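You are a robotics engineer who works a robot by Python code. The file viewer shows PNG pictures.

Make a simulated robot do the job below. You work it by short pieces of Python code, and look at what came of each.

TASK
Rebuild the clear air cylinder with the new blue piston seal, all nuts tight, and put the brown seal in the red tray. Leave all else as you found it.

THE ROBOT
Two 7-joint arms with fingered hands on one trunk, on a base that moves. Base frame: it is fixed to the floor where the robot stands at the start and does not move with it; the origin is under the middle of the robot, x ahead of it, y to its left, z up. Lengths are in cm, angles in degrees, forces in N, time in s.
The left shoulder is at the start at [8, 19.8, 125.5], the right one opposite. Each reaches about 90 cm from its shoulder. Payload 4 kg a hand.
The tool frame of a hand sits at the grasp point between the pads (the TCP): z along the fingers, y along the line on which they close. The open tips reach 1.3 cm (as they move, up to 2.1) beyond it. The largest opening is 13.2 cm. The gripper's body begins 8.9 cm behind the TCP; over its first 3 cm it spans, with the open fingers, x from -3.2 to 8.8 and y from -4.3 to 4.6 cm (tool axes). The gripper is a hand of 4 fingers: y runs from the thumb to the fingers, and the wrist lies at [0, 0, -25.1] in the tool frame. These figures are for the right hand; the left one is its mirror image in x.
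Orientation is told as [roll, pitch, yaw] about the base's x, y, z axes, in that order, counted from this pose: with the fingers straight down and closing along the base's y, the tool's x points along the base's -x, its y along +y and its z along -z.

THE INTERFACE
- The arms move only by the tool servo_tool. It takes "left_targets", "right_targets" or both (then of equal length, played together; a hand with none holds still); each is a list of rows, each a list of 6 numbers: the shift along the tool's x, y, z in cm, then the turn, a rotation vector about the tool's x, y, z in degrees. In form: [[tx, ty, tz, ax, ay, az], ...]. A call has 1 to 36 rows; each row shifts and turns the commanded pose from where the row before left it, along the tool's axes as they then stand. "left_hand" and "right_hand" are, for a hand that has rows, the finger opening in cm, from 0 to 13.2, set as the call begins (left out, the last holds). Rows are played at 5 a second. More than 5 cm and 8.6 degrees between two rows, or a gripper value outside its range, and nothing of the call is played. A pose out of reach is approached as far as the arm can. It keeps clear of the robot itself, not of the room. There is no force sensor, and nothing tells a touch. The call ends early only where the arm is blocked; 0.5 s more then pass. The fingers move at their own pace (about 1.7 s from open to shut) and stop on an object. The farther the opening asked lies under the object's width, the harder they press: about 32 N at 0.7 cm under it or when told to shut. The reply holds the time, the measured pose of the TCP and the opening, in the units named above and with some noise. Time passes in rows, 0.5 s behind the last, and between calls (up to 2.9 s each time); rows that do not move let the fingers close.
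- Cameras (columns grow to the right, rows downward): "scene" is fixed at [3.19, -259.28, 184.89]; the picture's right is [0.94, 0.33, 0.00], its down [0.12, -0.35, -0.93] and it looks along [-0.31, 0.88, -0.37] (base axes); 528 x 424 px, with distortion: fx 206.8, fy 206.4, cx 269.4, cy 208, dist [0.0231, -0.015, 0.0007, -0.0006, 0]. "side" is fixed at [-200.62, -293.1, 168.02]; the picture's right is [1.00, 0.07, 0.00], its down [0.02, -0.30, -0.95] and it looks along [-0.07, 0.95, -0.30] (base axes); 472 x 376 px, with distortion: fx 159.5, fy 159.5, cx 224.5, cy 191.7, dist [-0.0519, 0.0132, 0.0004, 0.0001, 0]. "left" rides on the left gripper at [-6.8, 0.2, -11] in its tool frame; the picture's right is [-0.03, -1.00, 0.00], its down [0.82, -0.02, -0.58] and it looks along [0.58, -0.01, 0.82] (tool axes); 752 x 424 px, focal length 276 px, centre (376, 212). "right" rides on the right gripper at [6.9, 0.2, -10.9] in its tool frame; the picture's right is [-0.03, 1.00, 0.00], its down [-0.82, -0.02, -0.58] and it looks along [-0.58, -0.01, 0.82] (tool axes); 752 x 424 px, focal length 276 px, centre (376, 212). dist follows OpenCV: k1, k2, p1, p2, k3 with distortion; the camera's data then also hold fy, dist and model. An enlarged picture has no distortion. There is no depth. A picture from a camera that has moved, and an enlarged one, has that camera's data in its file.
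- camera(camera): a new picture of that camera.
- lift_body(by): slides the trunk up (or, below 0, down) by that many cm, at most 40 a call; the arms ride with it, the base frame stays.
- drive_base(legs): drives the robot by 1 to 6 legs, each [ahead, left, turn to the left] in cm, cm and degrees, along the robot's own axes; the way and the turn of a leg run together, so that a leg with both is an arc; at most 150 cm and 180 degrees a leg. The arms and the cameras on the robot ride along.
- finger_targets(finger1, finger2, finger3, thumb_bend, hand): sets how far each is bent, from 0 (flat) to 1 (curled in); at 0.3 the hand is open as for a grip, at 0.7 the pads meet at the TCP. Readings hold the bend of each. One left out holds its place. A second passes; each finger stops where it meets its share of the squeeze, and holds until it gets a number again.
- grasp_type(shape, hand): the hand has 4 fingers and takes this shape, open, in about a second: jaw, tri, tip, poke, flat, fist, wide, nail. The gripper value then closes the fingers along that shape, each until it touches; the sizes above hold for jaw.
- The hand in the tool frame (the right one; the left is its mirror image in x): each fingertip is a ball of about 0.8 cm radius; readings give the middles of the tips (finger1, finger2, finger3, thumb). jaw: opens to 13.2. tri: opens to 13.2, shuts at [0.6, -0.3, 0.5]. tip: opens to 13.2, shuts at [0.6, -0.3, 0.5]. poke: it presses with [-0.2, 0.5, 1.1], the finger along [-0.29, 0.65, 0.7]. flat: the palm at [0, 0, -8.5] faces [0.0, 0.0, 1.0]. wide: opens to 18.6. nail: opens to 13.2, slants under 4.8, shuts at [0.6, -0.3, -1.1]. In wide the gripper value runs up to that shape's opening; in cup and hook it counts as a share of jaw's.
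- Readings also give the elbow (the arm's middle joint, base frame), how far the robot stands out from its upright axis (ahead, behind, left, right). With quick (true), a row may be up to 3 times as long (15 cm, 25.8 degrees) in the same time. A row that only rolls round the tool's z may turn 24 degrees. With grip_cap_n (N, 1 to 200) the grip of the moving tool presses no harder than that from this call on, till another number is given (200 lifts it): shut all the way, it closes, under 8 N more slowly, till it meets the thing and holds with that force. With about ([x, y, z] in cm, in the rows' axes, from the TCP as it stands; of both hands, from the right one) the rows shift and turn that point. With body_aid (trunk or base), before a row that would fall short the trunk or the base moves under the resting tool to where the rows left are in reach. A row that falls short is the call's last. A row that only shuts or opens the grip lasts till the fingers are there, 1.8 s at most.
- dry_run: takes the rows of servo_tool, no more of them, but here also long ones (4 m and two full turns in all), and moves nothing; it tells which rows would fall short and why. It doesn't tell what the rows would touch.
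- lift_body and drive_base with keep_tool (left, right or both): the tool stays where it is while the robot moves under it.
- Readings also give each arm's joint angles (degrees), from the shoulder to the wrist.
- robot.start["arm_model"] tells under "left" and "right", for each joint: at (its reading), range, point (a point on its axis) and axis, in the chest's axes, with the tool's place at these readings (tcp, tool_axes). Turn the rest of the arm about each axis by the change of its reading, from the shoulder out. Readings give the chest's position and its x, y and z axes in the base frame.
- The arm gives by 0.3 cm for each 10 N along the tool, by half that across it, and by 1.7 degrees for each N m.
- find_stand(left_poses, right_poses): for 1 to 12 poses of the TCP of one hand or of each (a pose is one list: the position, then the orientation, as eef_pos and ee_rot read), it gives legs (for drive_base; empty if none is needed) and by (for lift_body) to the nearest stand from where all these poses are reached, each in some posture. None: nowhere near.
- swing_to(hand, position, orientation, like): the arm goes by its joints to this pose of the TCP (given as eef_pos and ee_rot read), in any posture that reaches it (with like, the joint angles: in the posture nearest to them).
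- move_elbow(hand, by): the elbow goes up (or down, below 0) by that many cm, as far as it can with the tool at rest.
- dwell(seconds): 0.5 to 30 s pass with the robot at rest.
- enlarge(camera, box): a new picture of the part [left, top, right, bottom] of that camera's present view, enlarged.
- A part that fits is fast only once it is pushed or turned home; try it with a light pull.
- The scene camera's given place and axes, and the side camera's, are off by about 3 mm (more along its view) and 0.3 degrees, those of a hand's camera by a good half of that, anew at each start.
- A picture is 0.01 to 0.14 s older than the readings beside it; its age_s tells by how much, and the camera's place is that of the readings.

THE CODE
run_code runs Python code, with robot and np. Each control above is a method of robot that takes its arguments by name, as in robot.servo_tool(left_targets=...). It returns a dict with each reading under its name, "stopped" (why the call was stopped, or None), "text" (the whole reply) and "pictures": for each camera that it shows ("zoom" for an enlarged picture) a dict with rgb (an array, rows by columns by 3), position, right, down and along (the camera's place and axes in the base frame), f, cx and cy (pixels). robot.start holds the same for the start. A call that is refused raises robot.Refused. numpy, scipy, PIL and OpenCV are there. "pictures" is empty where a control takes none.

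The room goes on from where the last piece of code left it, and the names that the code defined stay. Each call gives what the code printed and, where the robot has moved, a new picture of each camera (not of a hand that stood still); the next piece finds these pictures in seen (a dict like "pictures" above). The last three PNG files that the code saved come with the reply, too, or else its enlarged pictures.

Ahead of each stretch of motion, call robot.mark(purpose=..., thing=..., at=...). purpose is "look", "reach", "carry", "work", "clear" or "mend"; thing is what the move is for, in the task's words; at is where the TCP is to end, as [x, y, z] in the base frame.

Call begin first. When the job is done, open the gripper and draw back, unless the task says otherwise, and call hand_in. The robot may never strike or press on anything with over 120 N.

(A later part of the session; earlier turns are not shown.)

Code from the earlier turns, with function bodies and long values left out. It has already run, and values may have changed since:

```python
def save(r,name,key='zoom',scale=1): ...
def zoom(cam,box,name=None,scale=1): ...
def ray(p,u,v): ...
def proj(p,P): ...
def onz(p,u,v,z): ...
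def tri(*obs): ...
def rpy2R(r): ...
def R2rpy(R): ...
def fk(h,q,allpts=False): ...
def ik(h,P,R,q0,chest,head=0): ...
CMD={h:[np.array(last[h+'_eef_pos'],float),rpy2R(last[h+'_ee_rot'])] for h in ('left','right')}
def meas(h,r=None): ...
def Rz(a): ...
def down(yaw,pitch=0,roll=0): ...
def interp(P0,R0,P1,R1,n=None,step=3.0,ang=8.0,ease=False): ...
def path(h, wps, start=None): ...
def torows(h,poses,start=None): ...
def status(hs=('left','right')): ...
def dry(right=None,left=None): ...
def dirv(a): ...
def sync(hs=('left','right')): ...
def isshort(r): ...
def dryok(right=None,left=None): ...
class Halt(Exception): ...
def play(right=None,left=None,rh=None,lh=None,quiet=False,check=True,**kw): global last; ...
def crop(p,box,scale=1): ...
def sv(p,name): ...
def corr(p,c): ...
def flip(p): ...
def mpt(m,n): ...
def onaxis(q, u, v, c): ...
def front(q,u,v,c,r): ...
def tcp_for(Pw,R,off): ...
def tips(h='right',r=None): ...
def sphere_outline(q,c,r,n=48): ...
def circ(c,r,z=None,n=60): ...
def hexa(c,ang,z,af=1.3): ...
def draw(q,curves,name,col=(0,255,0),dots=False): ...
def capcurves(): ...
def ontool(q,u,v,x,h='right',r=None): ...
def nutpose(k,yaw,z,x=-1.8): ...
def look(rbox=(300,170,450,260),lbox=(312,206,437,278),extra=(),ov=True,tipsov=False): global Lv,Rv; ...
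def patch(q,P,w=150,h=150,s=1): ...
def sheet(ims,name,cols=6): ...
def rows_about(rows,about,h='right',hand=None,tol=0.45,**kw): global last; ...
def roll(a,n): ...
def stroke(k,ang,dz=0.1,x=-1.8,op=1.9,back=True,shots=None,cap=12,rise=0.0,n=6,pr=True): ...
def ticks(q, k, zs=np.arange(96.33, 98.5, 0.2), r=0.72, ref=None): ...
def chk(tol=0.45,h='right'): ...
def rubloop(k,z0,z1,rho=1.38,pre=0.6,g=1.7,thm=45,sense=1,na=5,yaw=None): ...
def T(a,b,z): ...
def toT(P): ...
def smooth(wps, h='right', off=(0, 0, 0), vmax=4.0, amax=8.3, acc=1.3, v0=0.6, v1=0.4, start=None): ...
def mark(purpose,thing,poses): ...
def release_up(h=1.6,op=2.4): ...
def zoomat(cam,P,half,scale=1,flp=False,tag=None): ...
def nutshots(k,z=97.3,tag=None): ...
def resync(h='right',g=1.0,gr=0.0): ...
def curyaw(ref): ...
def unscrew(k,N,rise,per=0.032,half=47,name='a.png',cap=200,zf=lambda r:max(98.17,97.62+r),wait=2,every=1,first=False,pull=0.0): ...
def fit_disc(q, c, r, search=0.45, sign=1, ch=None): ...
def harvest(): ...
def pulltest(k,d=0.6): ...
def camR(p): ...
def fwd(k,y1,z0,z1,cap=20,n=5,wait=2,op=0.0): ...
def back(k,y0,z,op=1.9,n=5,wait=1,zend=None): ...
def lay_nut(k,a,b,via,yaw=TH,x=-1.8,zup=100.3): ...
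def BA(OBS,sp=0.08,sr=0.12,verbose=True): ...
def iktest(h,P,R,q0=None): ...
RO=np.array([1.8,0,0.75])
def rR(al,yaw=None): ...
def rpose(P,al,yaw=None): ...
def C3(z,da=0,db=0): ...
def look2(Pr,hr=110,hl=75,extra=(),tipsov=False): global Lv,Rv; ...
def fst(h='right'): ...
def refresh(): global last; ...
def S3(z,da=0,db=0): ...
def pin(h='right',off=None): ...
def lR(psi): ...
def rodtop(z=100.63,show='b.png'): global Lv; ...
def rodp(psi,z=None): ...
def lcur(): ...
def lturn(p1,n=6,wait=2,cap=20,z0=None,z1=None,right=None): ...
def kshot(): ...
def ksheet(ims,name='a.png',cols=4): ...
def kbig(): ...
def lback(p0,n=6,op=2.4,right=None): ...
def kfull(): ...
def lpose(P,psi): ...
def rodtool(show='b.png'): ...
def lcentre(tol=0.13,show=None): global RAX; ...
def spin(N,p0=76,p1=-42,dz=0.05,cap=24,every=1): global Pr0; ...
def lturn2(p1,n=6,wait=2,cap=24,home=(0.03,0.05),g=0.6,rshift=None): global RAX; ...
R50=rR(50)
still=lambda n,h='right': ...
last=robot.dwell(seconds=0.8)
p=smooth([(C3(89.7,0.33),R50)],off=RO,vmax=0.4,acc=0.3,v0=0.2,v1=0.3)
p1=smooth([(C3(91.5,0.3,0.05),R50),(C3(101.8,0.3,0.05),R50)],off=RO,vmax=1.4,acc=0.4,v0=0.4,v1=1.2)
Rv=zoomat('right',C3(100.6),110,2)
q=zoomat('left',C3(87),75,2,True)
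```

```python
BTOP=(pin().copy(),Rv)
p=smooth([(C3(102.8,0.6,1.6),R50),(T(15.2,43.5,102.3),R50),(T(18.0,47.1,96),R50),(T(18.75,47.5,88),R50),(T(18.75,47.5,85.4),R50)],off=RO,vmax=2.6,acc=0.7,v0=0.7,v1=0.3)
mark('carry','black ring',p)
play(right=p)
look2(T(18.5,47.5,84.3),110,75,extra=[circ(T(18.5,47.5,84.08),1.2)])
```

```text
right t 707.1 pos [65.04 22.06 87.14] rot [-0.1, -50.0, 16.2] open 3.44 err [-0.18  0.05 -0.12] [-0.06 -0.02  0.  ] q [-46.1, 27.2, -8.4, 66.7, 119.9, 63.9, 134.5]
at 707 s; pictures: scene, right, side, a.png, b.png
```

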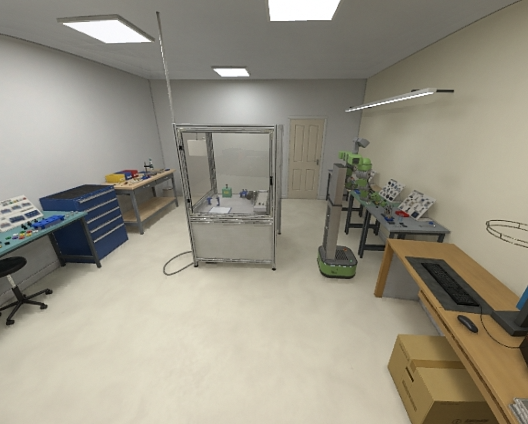

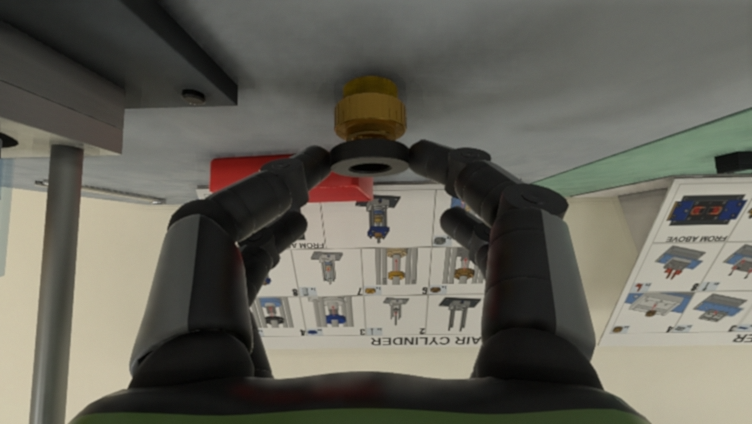

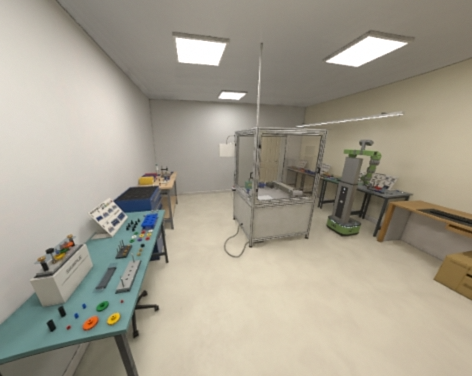

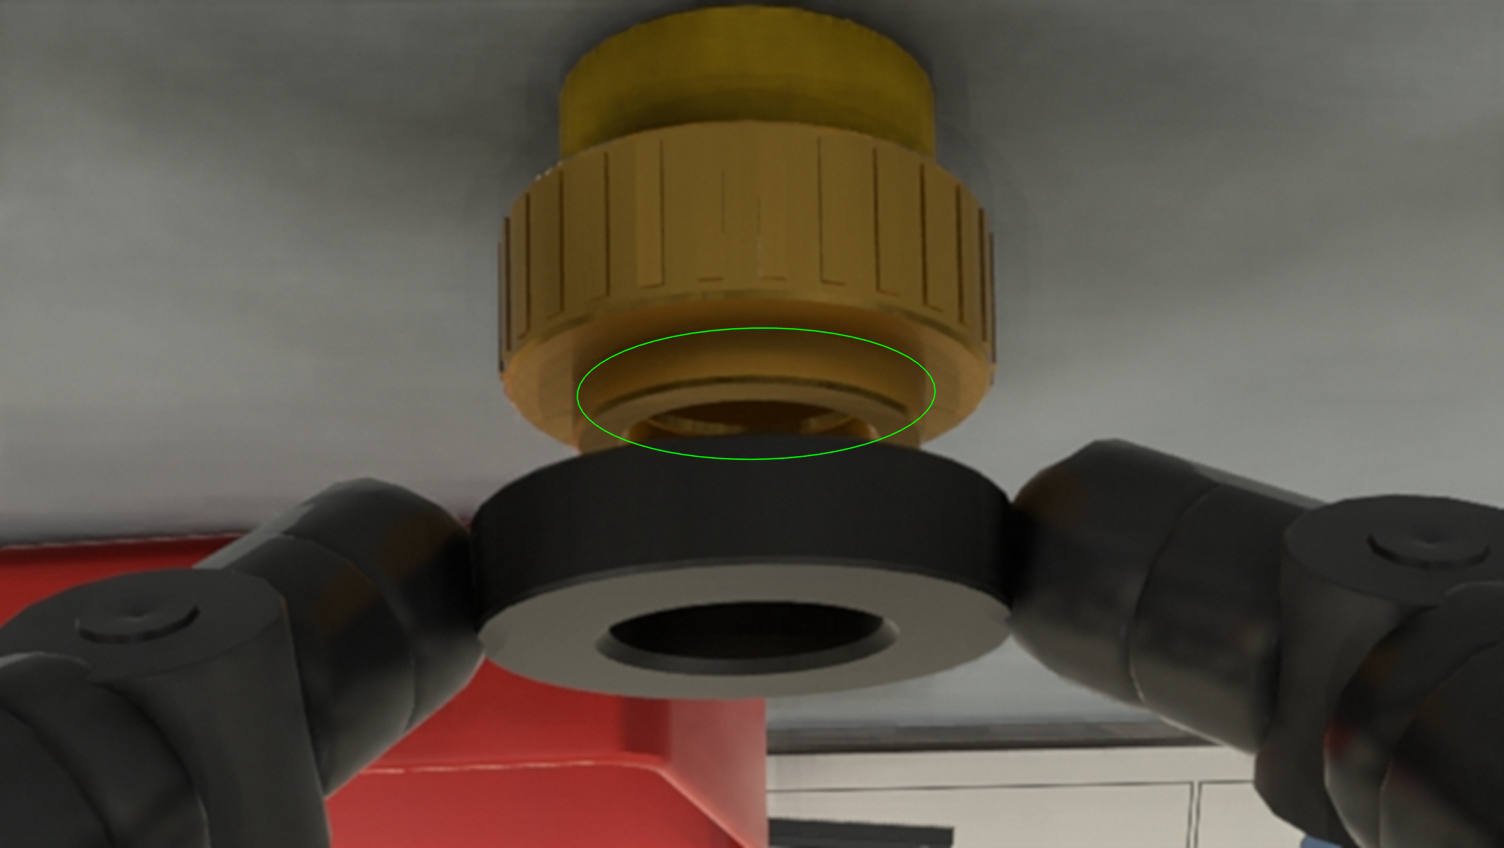

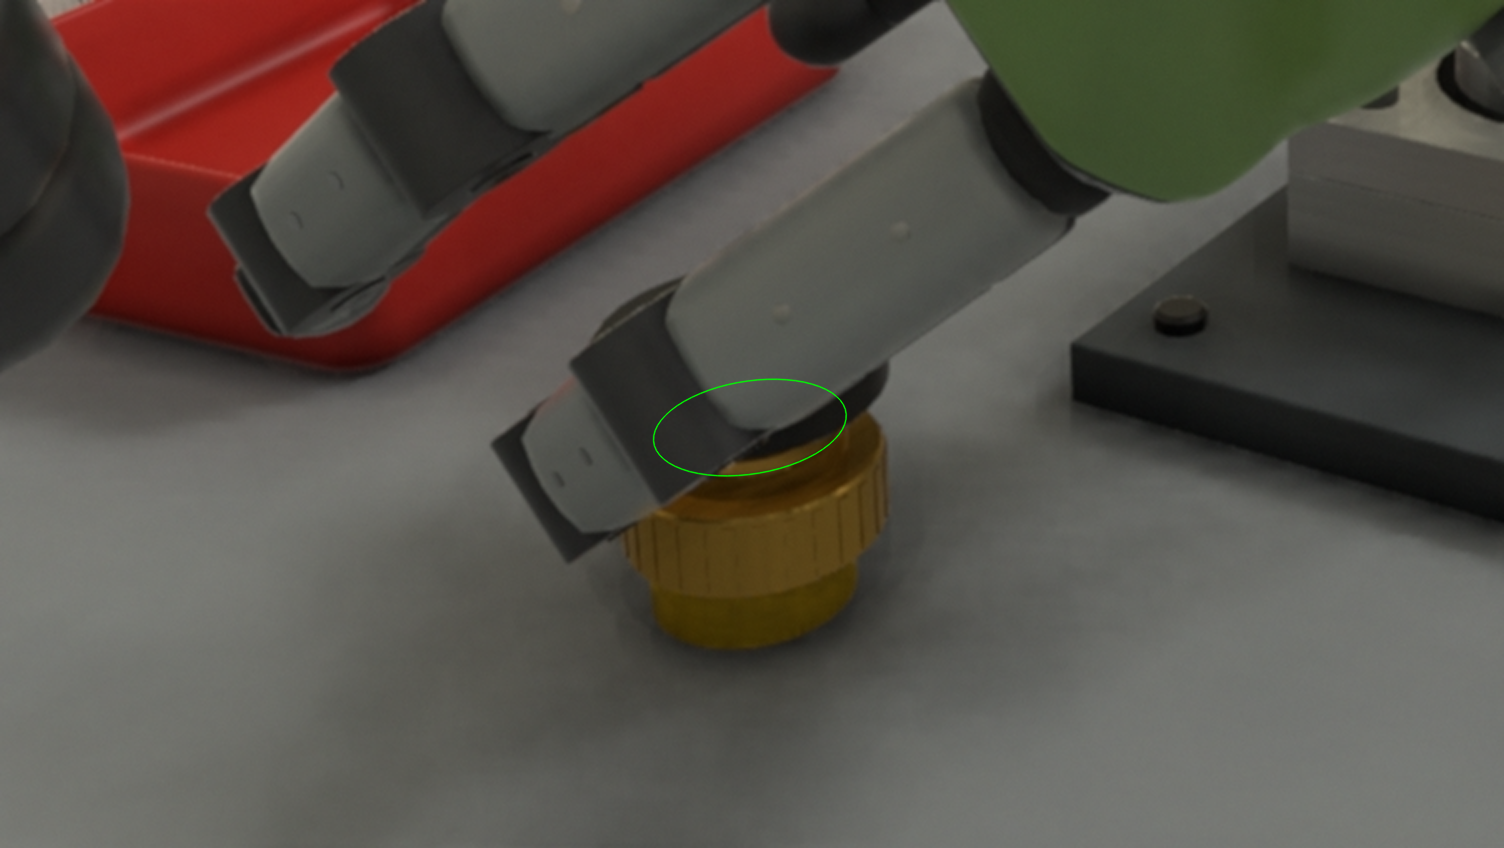

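```python
p=smooth([(T(18.68,47.52,84.88),R50)],off=RO,vmax=0.4,acc=0.3,v0=0.3,v1=0.15)
mark('carry','black ring',p)
play(right=p)
look2(T(18.5,47.5,84.3),110,75)
BLAY=(pin().copy(),Rv)
```

```text
right t 707.8 pos [65.07 22.2  86.57] rot [-0.2, -50.1, 16.3] open 3.44 err [-0.08  0.19 -0.17] [-0.1  -0.13  0.03] q [-46.2, 27.7, -8.8, 65.3, 119.6, 62.8, 136.0]
at 708 s; pictures: scene, right, side, a.png, b.png
```

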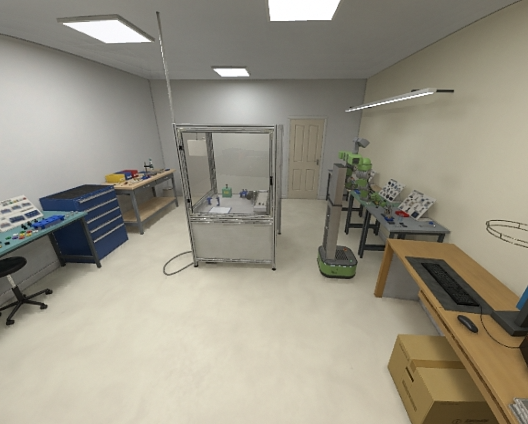

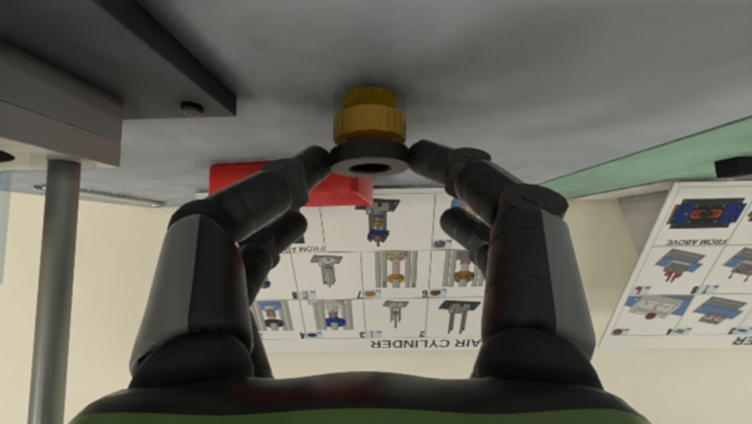

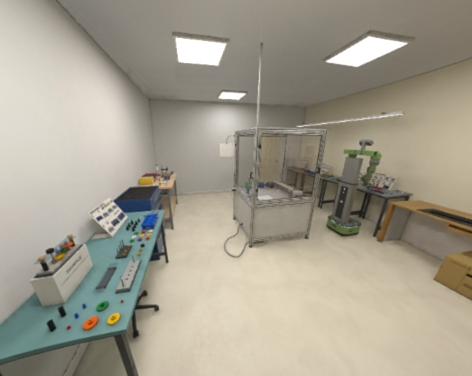

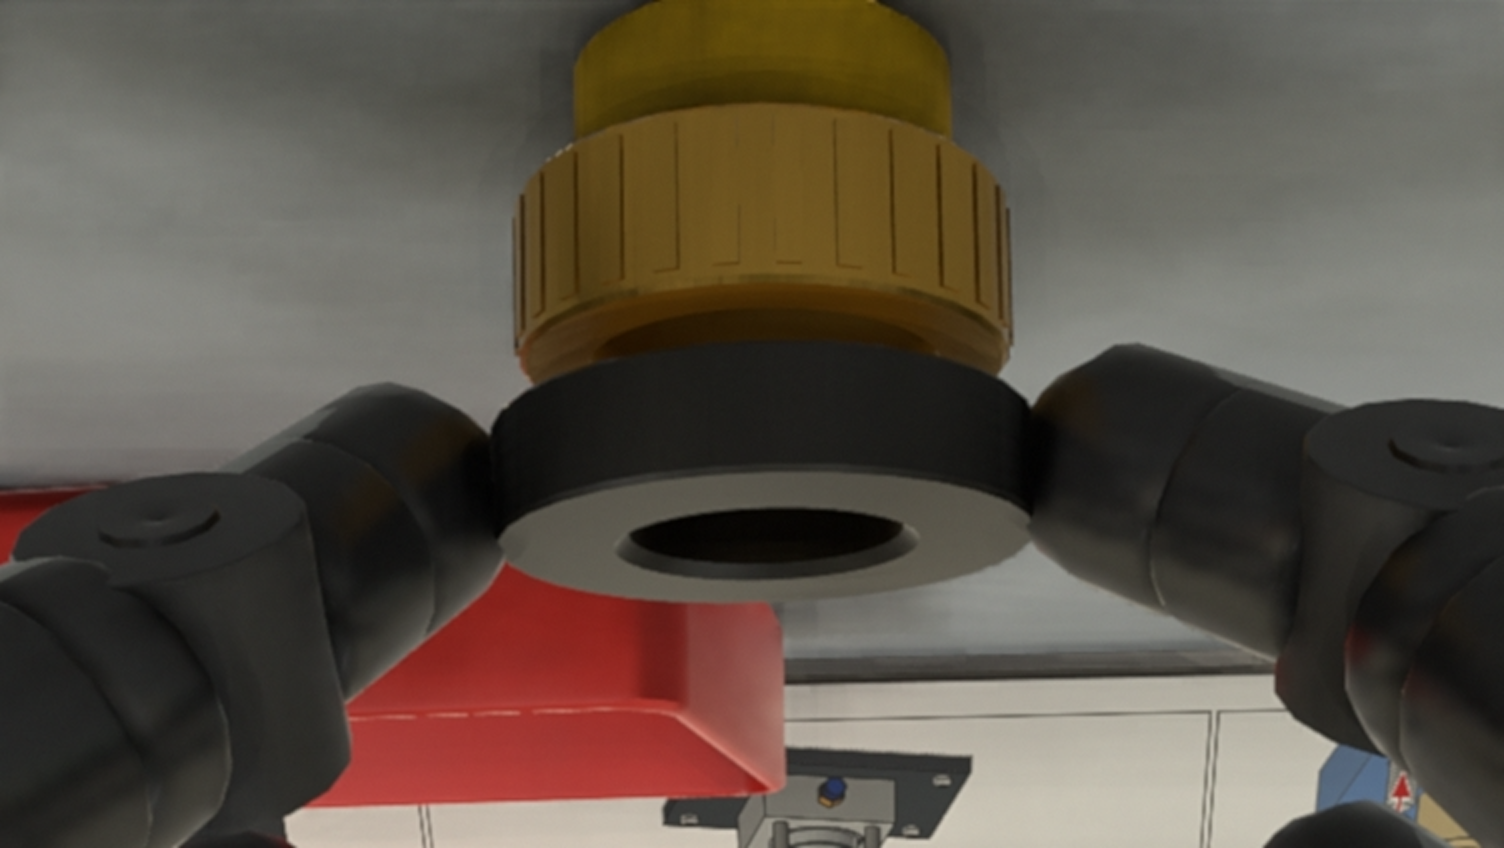

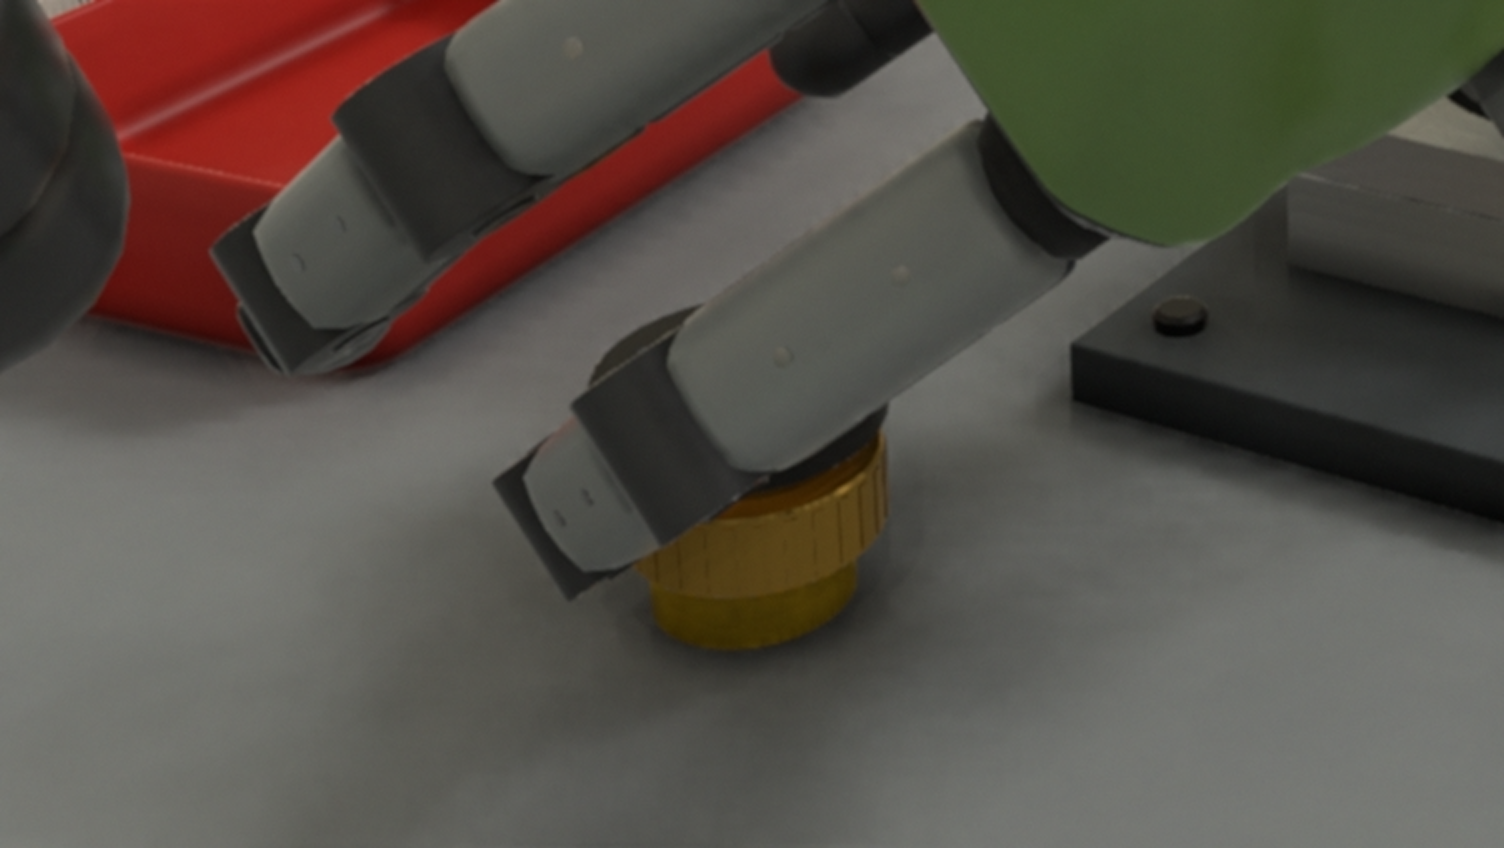

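```python
robot.mark(purpose='clear',thing='black ring',at=[round(float(v),2) for v in CMD['right'][0]])
play(right=still(3),rh=7,quiet=True)
print(last['right_opening'],last['right_bend'])
assert last['right_opening']>5
p=smooth([(T(16.5,47.5,86.6),R50),(T(8,46.5,89.5),R50),(T(5.0,41,90.4),R50),(C3(90.3,-7.2,0.6),R50),(C3(88.9,-3.2),R50),(C3(87.72,0.28),R50)],off=RO,vmax=2.6,acc=0.9,v0=0.6,v1=0.3)
mark('reach','brown seal',p)
play(right=p)
fst('right')
look2(C3(87.5),110,75,extra=[circ(C3(87.9),2.0)],tipsov=True)
q=zoomat('left',T(18.5,47.5,83),100,2,True)
draw(q,[circ(T(18.5,47.5,84.9),1.85)],'c.png')
```

```text
7.27 [0.52, 0.43, 0.43, 0.51]
right t 712.5 pos [63.04  8.03 89.38] rot [-0.1, -50.0, 16.2] open 7.17 err [-0.25 -0.07 -0.2 ] [-0.06 -0.02  0.  ] q [-37.9, -0.5, -0.6, 98.3, 127.6, 68.9, 116.5]
open 7.17 bend [0.49, 0.49, 0.49, 0.49] tips [[1.79, 4.18, 0.64], [-1.76, 4.32, 0.57], [-1.79, -4.28, 0.51], [1.78, -4.35, 0.53]]
right t 712.5 pos [63.04  8.03 89.38] rot [-0.1, -50.0, 16.2] open 7.17 err [-0.25 -0.07 -0.2 ] [-0.06 -0.02  0.  ] q [-37.9, -0.5, -0.6, 98.3, 127.6, 68.9, 116.5]
at 713 s; pictures: scene, right, side, a.png, b.png, c.png
```

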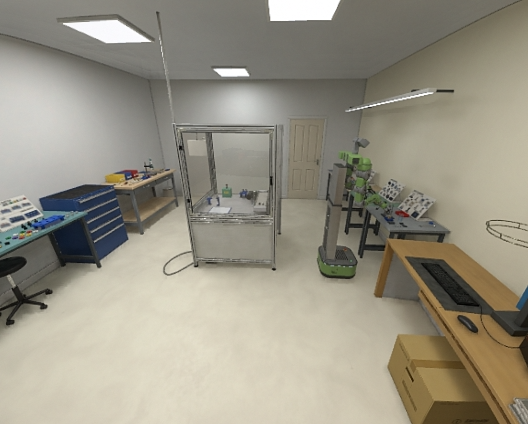

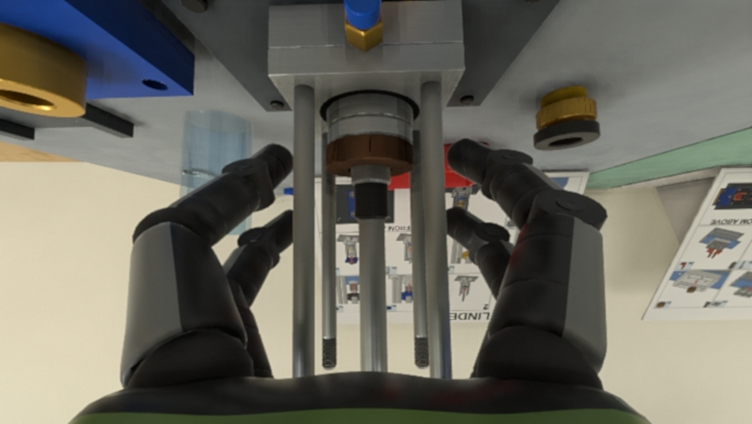

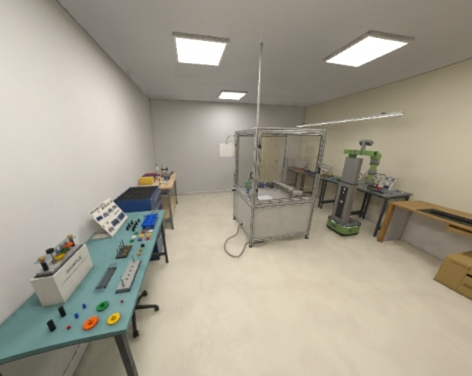

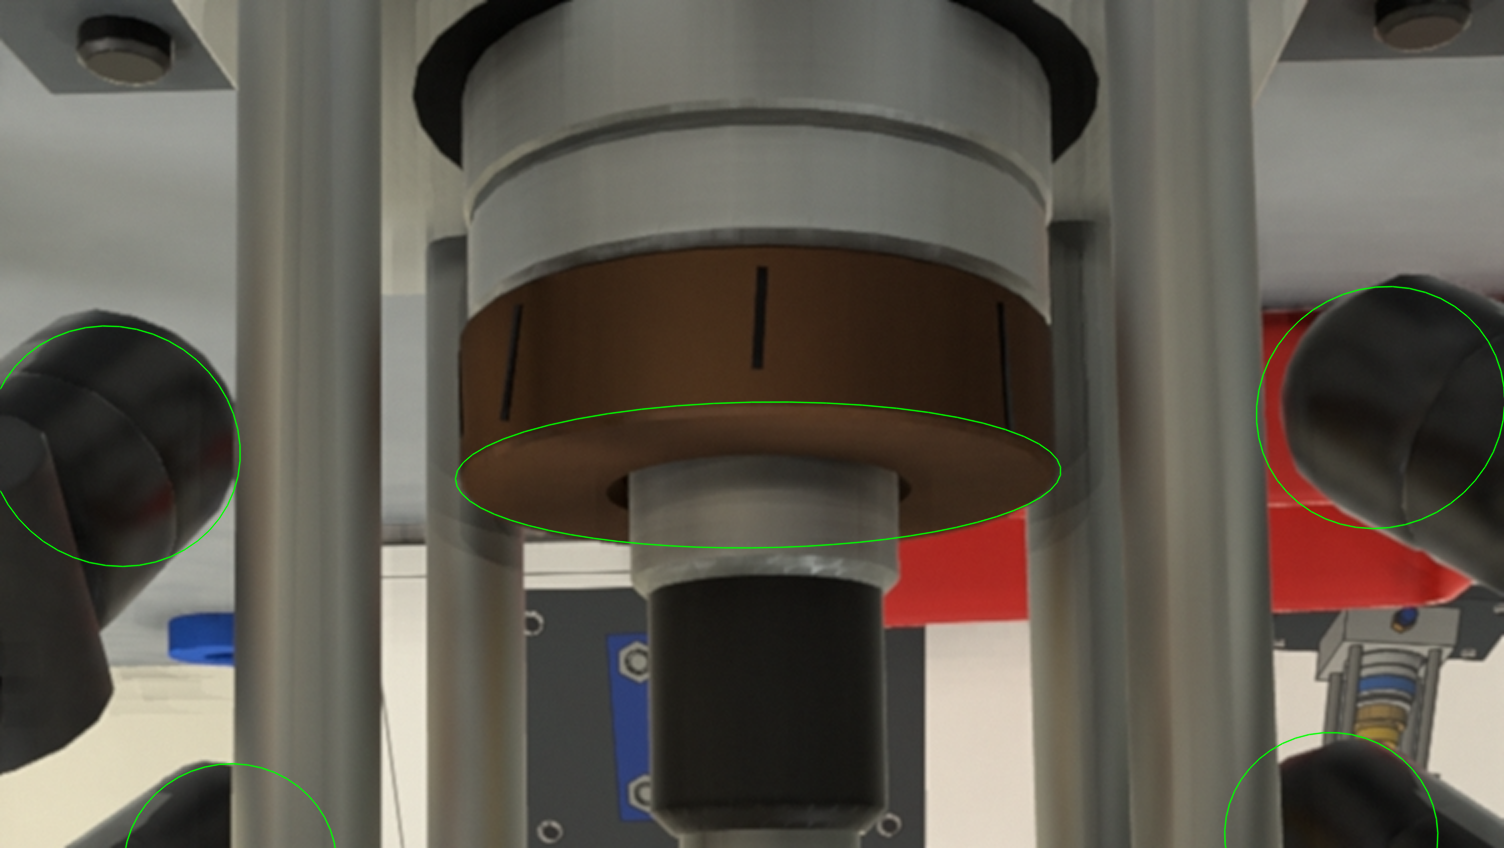

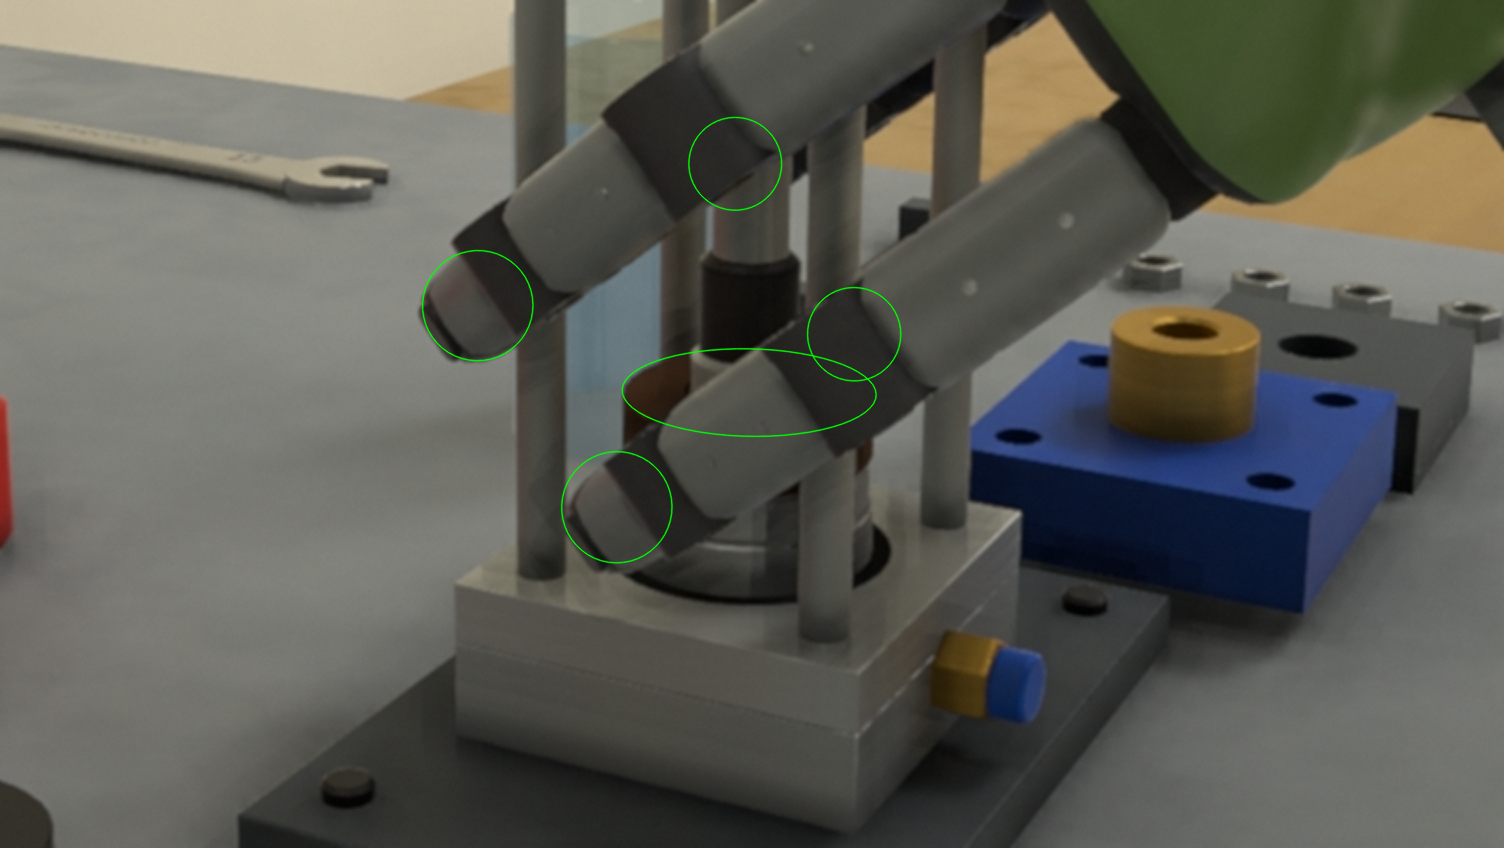

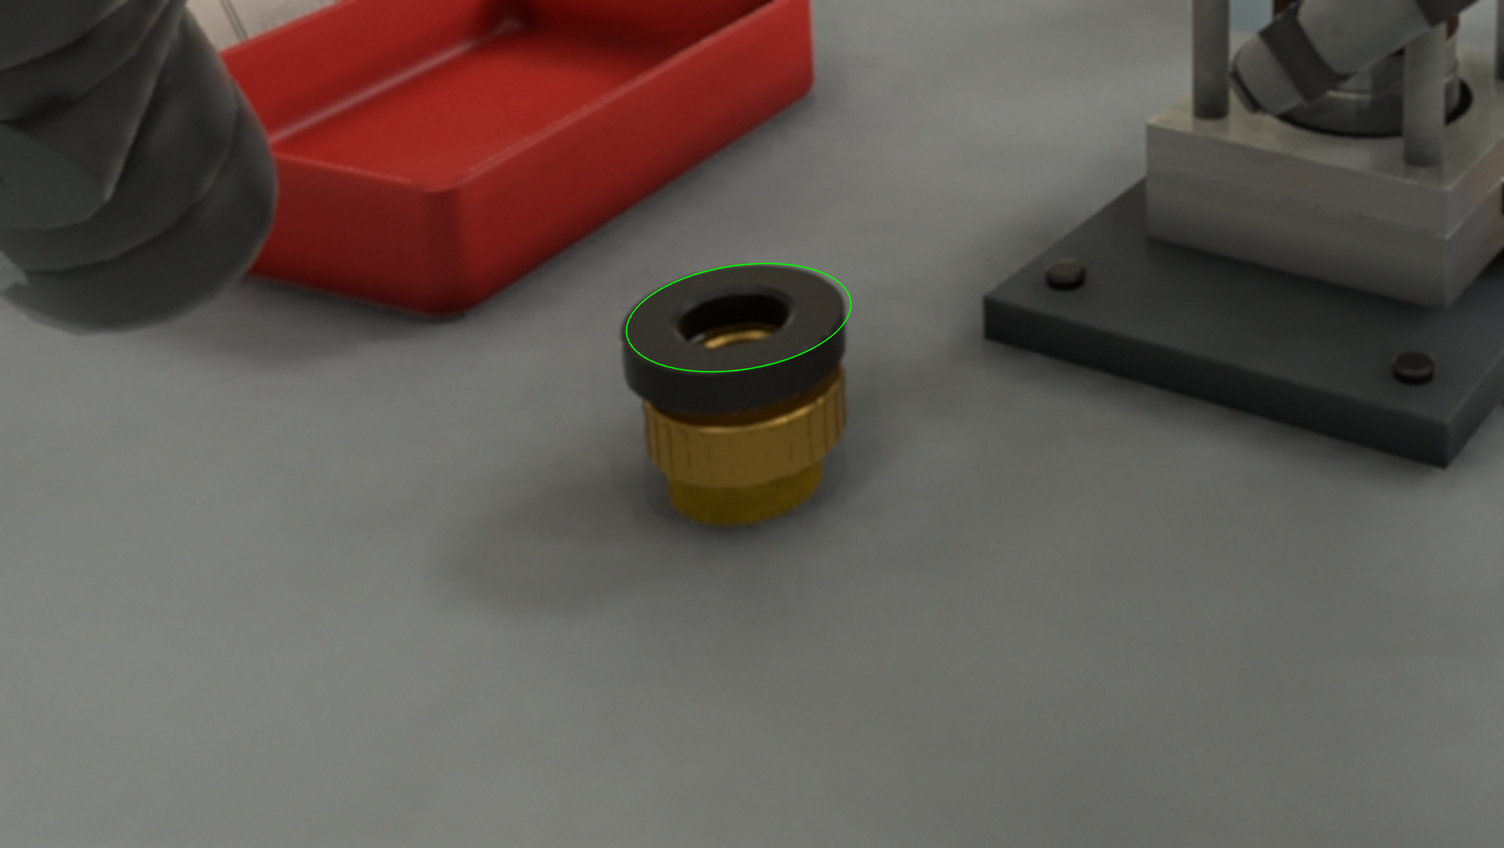

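```python
robot.mark(purpose='reach',thing='brown seal',at=[round(float(v),2) for v in CMD['right'][0]])
last=robot.finger_targets(finger1=0.595,thumb_bend=0.595,hand='right')
last=robot.dwell(seconds=0.6)
fst('right')
Rv=zoomat('right',C3(87.5),110,2); draw(Rv,[],'c.png'); SREF=(pin().copy(),Rv)
assert last['right_opening']>3.55
p=smooth([(C3(88.7,0.28),R50)],off=RO,vmax=0.4,acc=0.3,v0=0.2,v1=0.3)
mark('carry','brown seal',p)
play(right=p,quiet=True)
fst('right')
look2(C3(87.8),110,75)
```

```text
open 3.8 bend [0.59, 0.49, 0.49, 0.58] tips [[1.8, 2.6, 0.56], [-1.76, 4.32, 0.57], [-1.79, -4.28, 0.51], [1.82, -2.68, 0.41]]
right t 714.4 pos [63.02  8.03 89.37] rot [-0.1, -50.0, 16.2] open 3.8 err [-0.27 -0.07 -0.21] [-0.06 -0.02  0.  ] q [-37.9, -0.5, -0.6, 98.3, 127.7, 68.8, 116.5]
open 3.8 bend [0.6, 0.49, 0.49, 0.58] tips [[1.85, 2.53, 0.49], [-1.76, 4.32, 0.57], [-1.79, -4.28, 0.51], [1.82, -2.68, 0.41]]
right t 715.4 pos [63.16  8.26 90.47] rot [-0.1, -50.0, 16.2] open 3.8 err [-0.13  0.16 -0.09] [-0.06 -0.02  0.  ] q [-38.0, -0.9, 0.2, 99.6, 127.5, 70.8, 114.8]
at 715 s; pictures: scene, right, side, c.png, a.png, b.png
```

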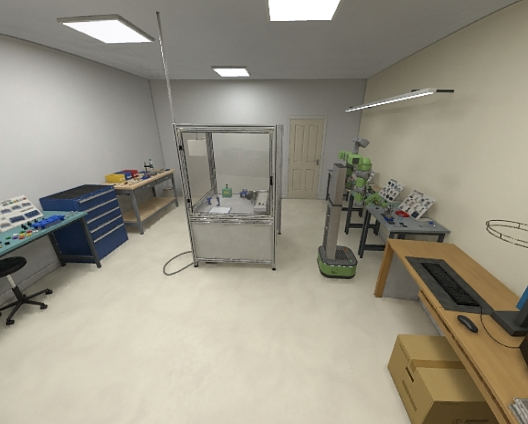

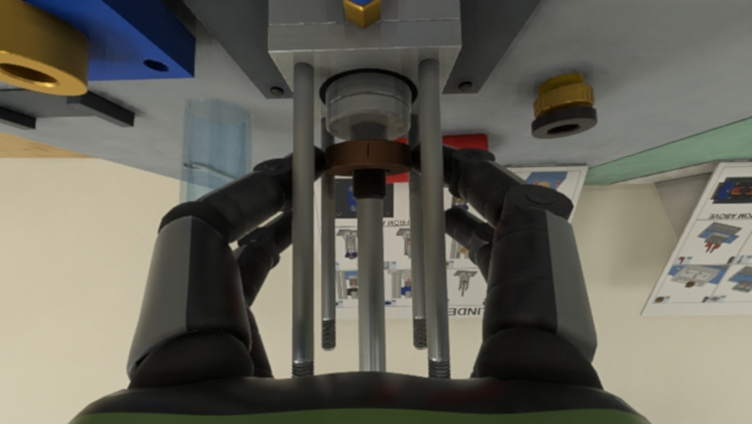

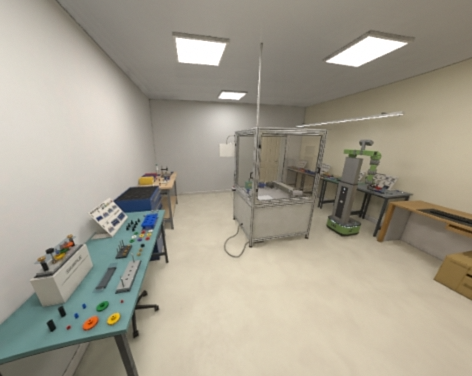

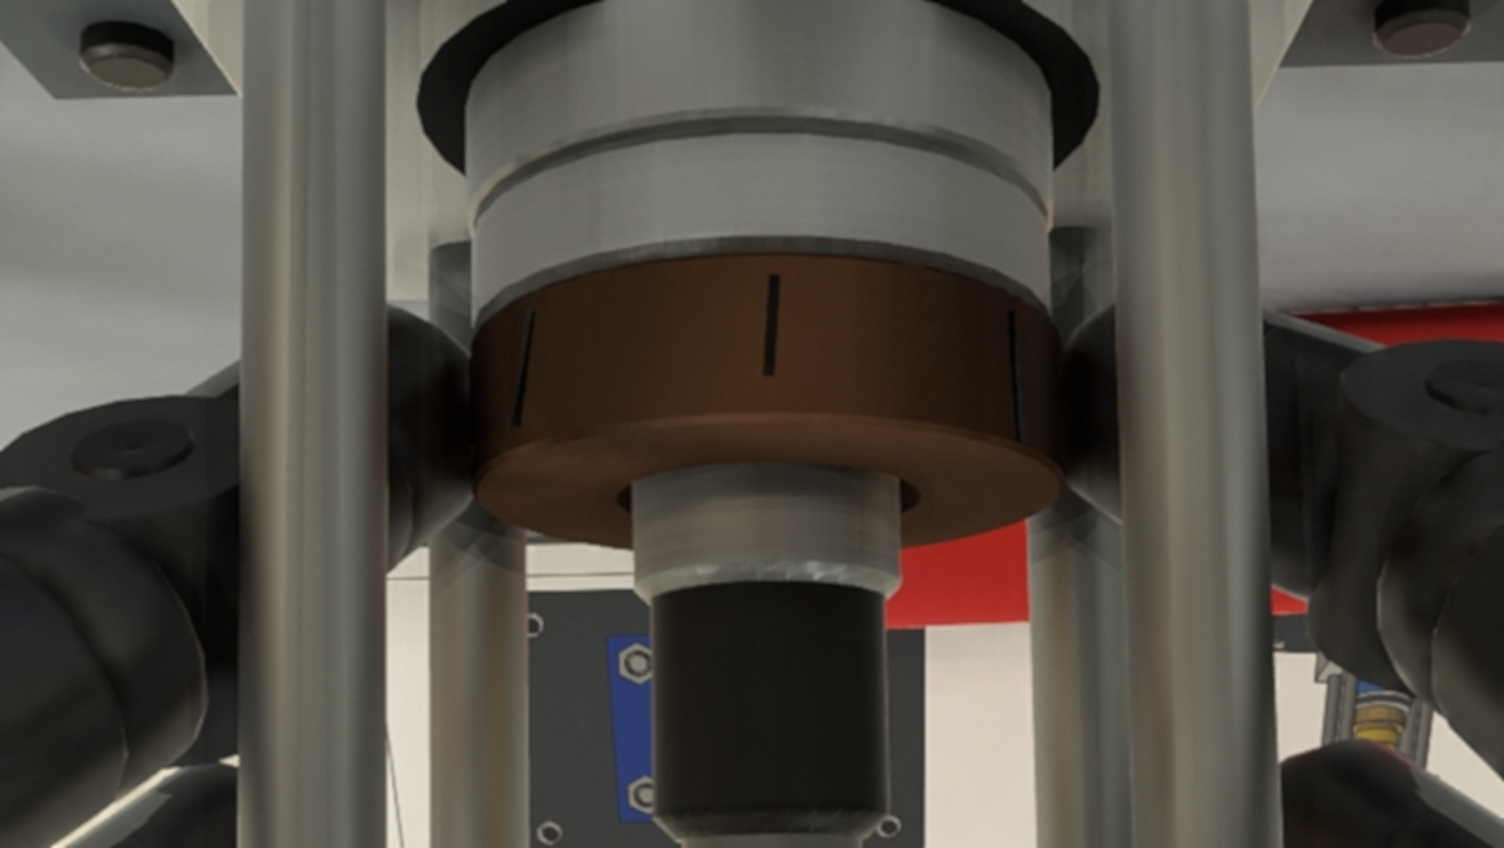

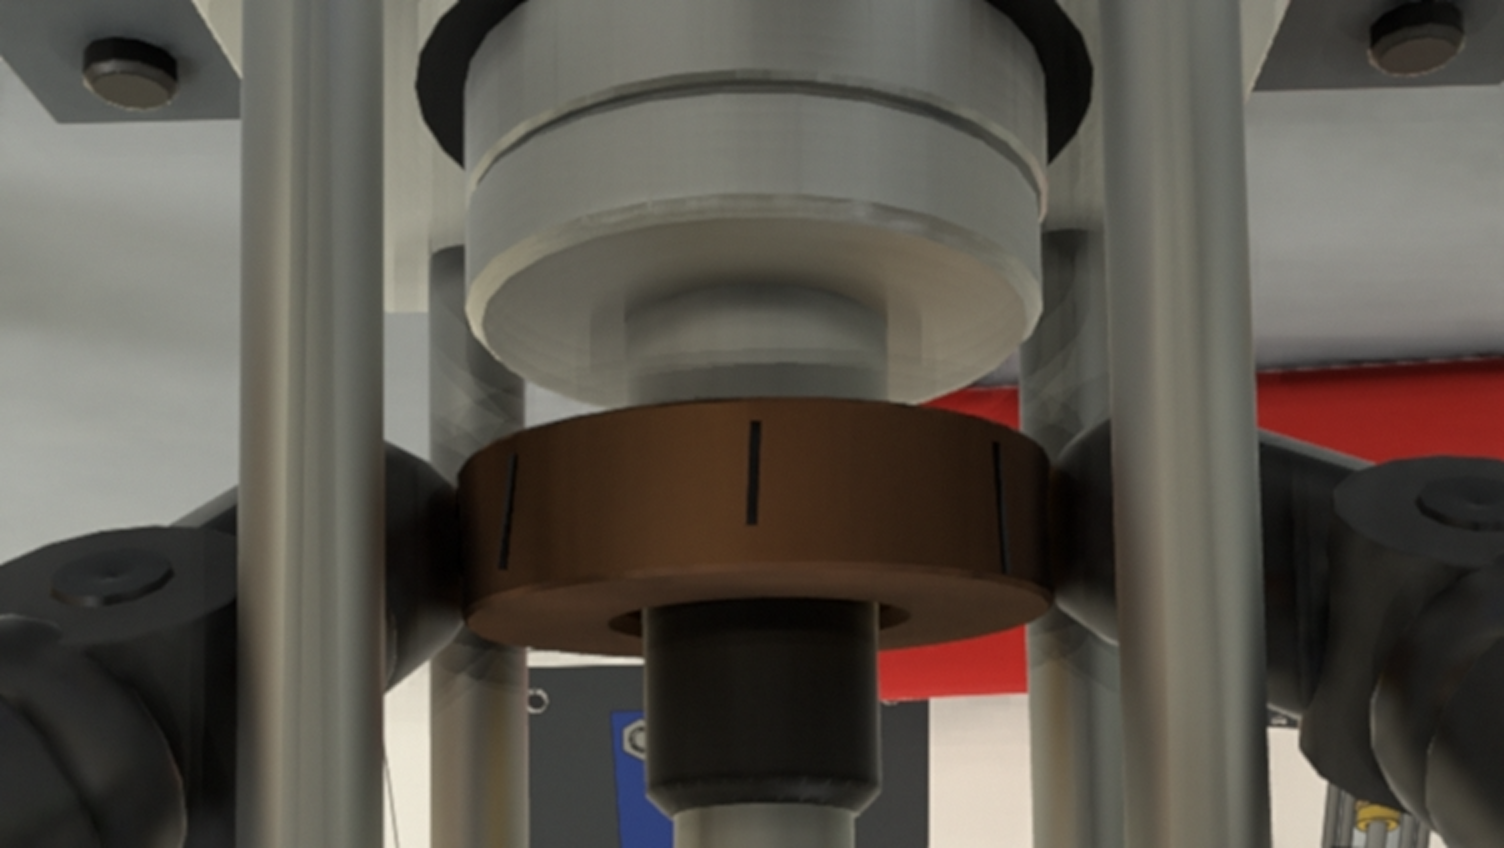

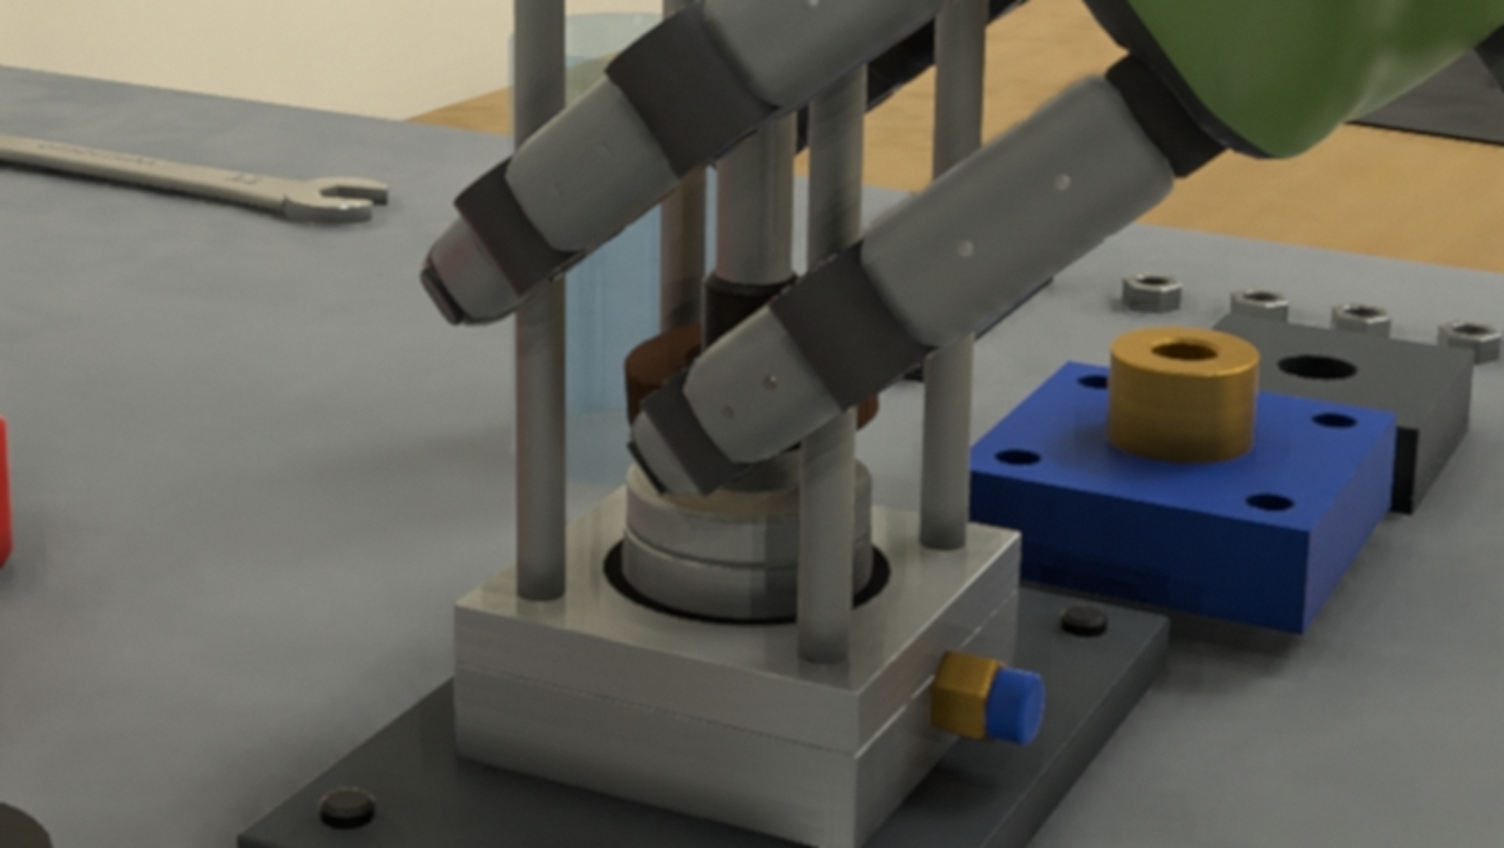

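```python
p1=smooth([(C3(91.0,0.28,0.03),R50),(C3(102.6,0.36,-0.08),R50)],off=RO,vmax=1.4,acc=0.3,v0=0.4,v1=1.0)
mark('carry','brown seal',p1)
play(right=p1,quiet=True)
fst('right')
Rv=zoomat('right',T(35,30,83),150,2); draw(Rv,[circ(T(53.4,18.3,82.65),2.05)],'a.png'); TRv=Rv
q=zoomat('left',T(30,40,83),130,2,True); draw(q,[],'b.png'); TLv=q
print(last['text'][-1500:])
```

```text
open 3.8 bend [0.6, 0.49, 0.49, 0.58] tips [[1.85, 2.53, 0.49], [-1.76, 4.32, 0.57], [-1.79, -4.28, 0.51], [1.82, -2.68, 0.41]]
right t 718.3 pos [ 63.21   8.03 104.38] rot [-0.1, -50.0, 16.2] open 3.8 err [-0.18 -0.01 -0.08] [-0.06 -0.02  0.  ] q [-37.6, -1.5, 13.3, 112.1, 122.0, 97.7, 90.9]
t: 718.3
left_eef_pos: [43.55, 29.5, 99.02]
left_ee_rot: [0.0, 39.9, 131.2]
left_opening: 13.15
left_shape: jaw
left_bend: [0.3, 0.3, 0.3, 0.3]
left_fingertips: [[-1.81, 7.33, 0.48], [1.79, 7.41, 0.47], [1.77, -7.37, 0.58], [-1.81, -7.37, 0.47]]
left_joint angles: [39.6, -32.8, 69.2, 69.5, 164.1, 144.9, -58.4]
left_elbow: [15.77, 16.7, 113.26]
right_eef_pos: [63.21, 8.03, 104.38]
right_ee_rot: [-0.1, -50.0, 16.2]
right_opening: 3.8
right_shape: fingers
right_bend: [0.6, 0.49, 0.49, 0.58]
right_fingertips: [[1.85, 2.53, 0.49], [-1.76, 4.32, 0.57], [-1.79, -4.28, 0.51], [1.82, -2.68, 0.41]]
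right_joint angles: [-37.6, -1.5, 13.3, 112.1, 122.0, 97.7, 90.9]
right_elbow: [28.53, -19.63, 106.85]
right joints allow a turn about the tool's z of: [80.0, -270.0]
trunk travel left (down, up): [-80.0, 4.0]
robot x, y, heading: [11.54, -7.95, 16.5]
stands out: [57.2, 27.5, 47.7, 29.2]
chest position: [11.61, -7.68, 139.1]
chest axes: [[0.9612, 0.276, -0.0013], [-0.276, 0.9612, -0.0009], [0.0011, 0.0012, 1.0]]
at 718 s; pictures: scene, right, side, a.png, b.png
```

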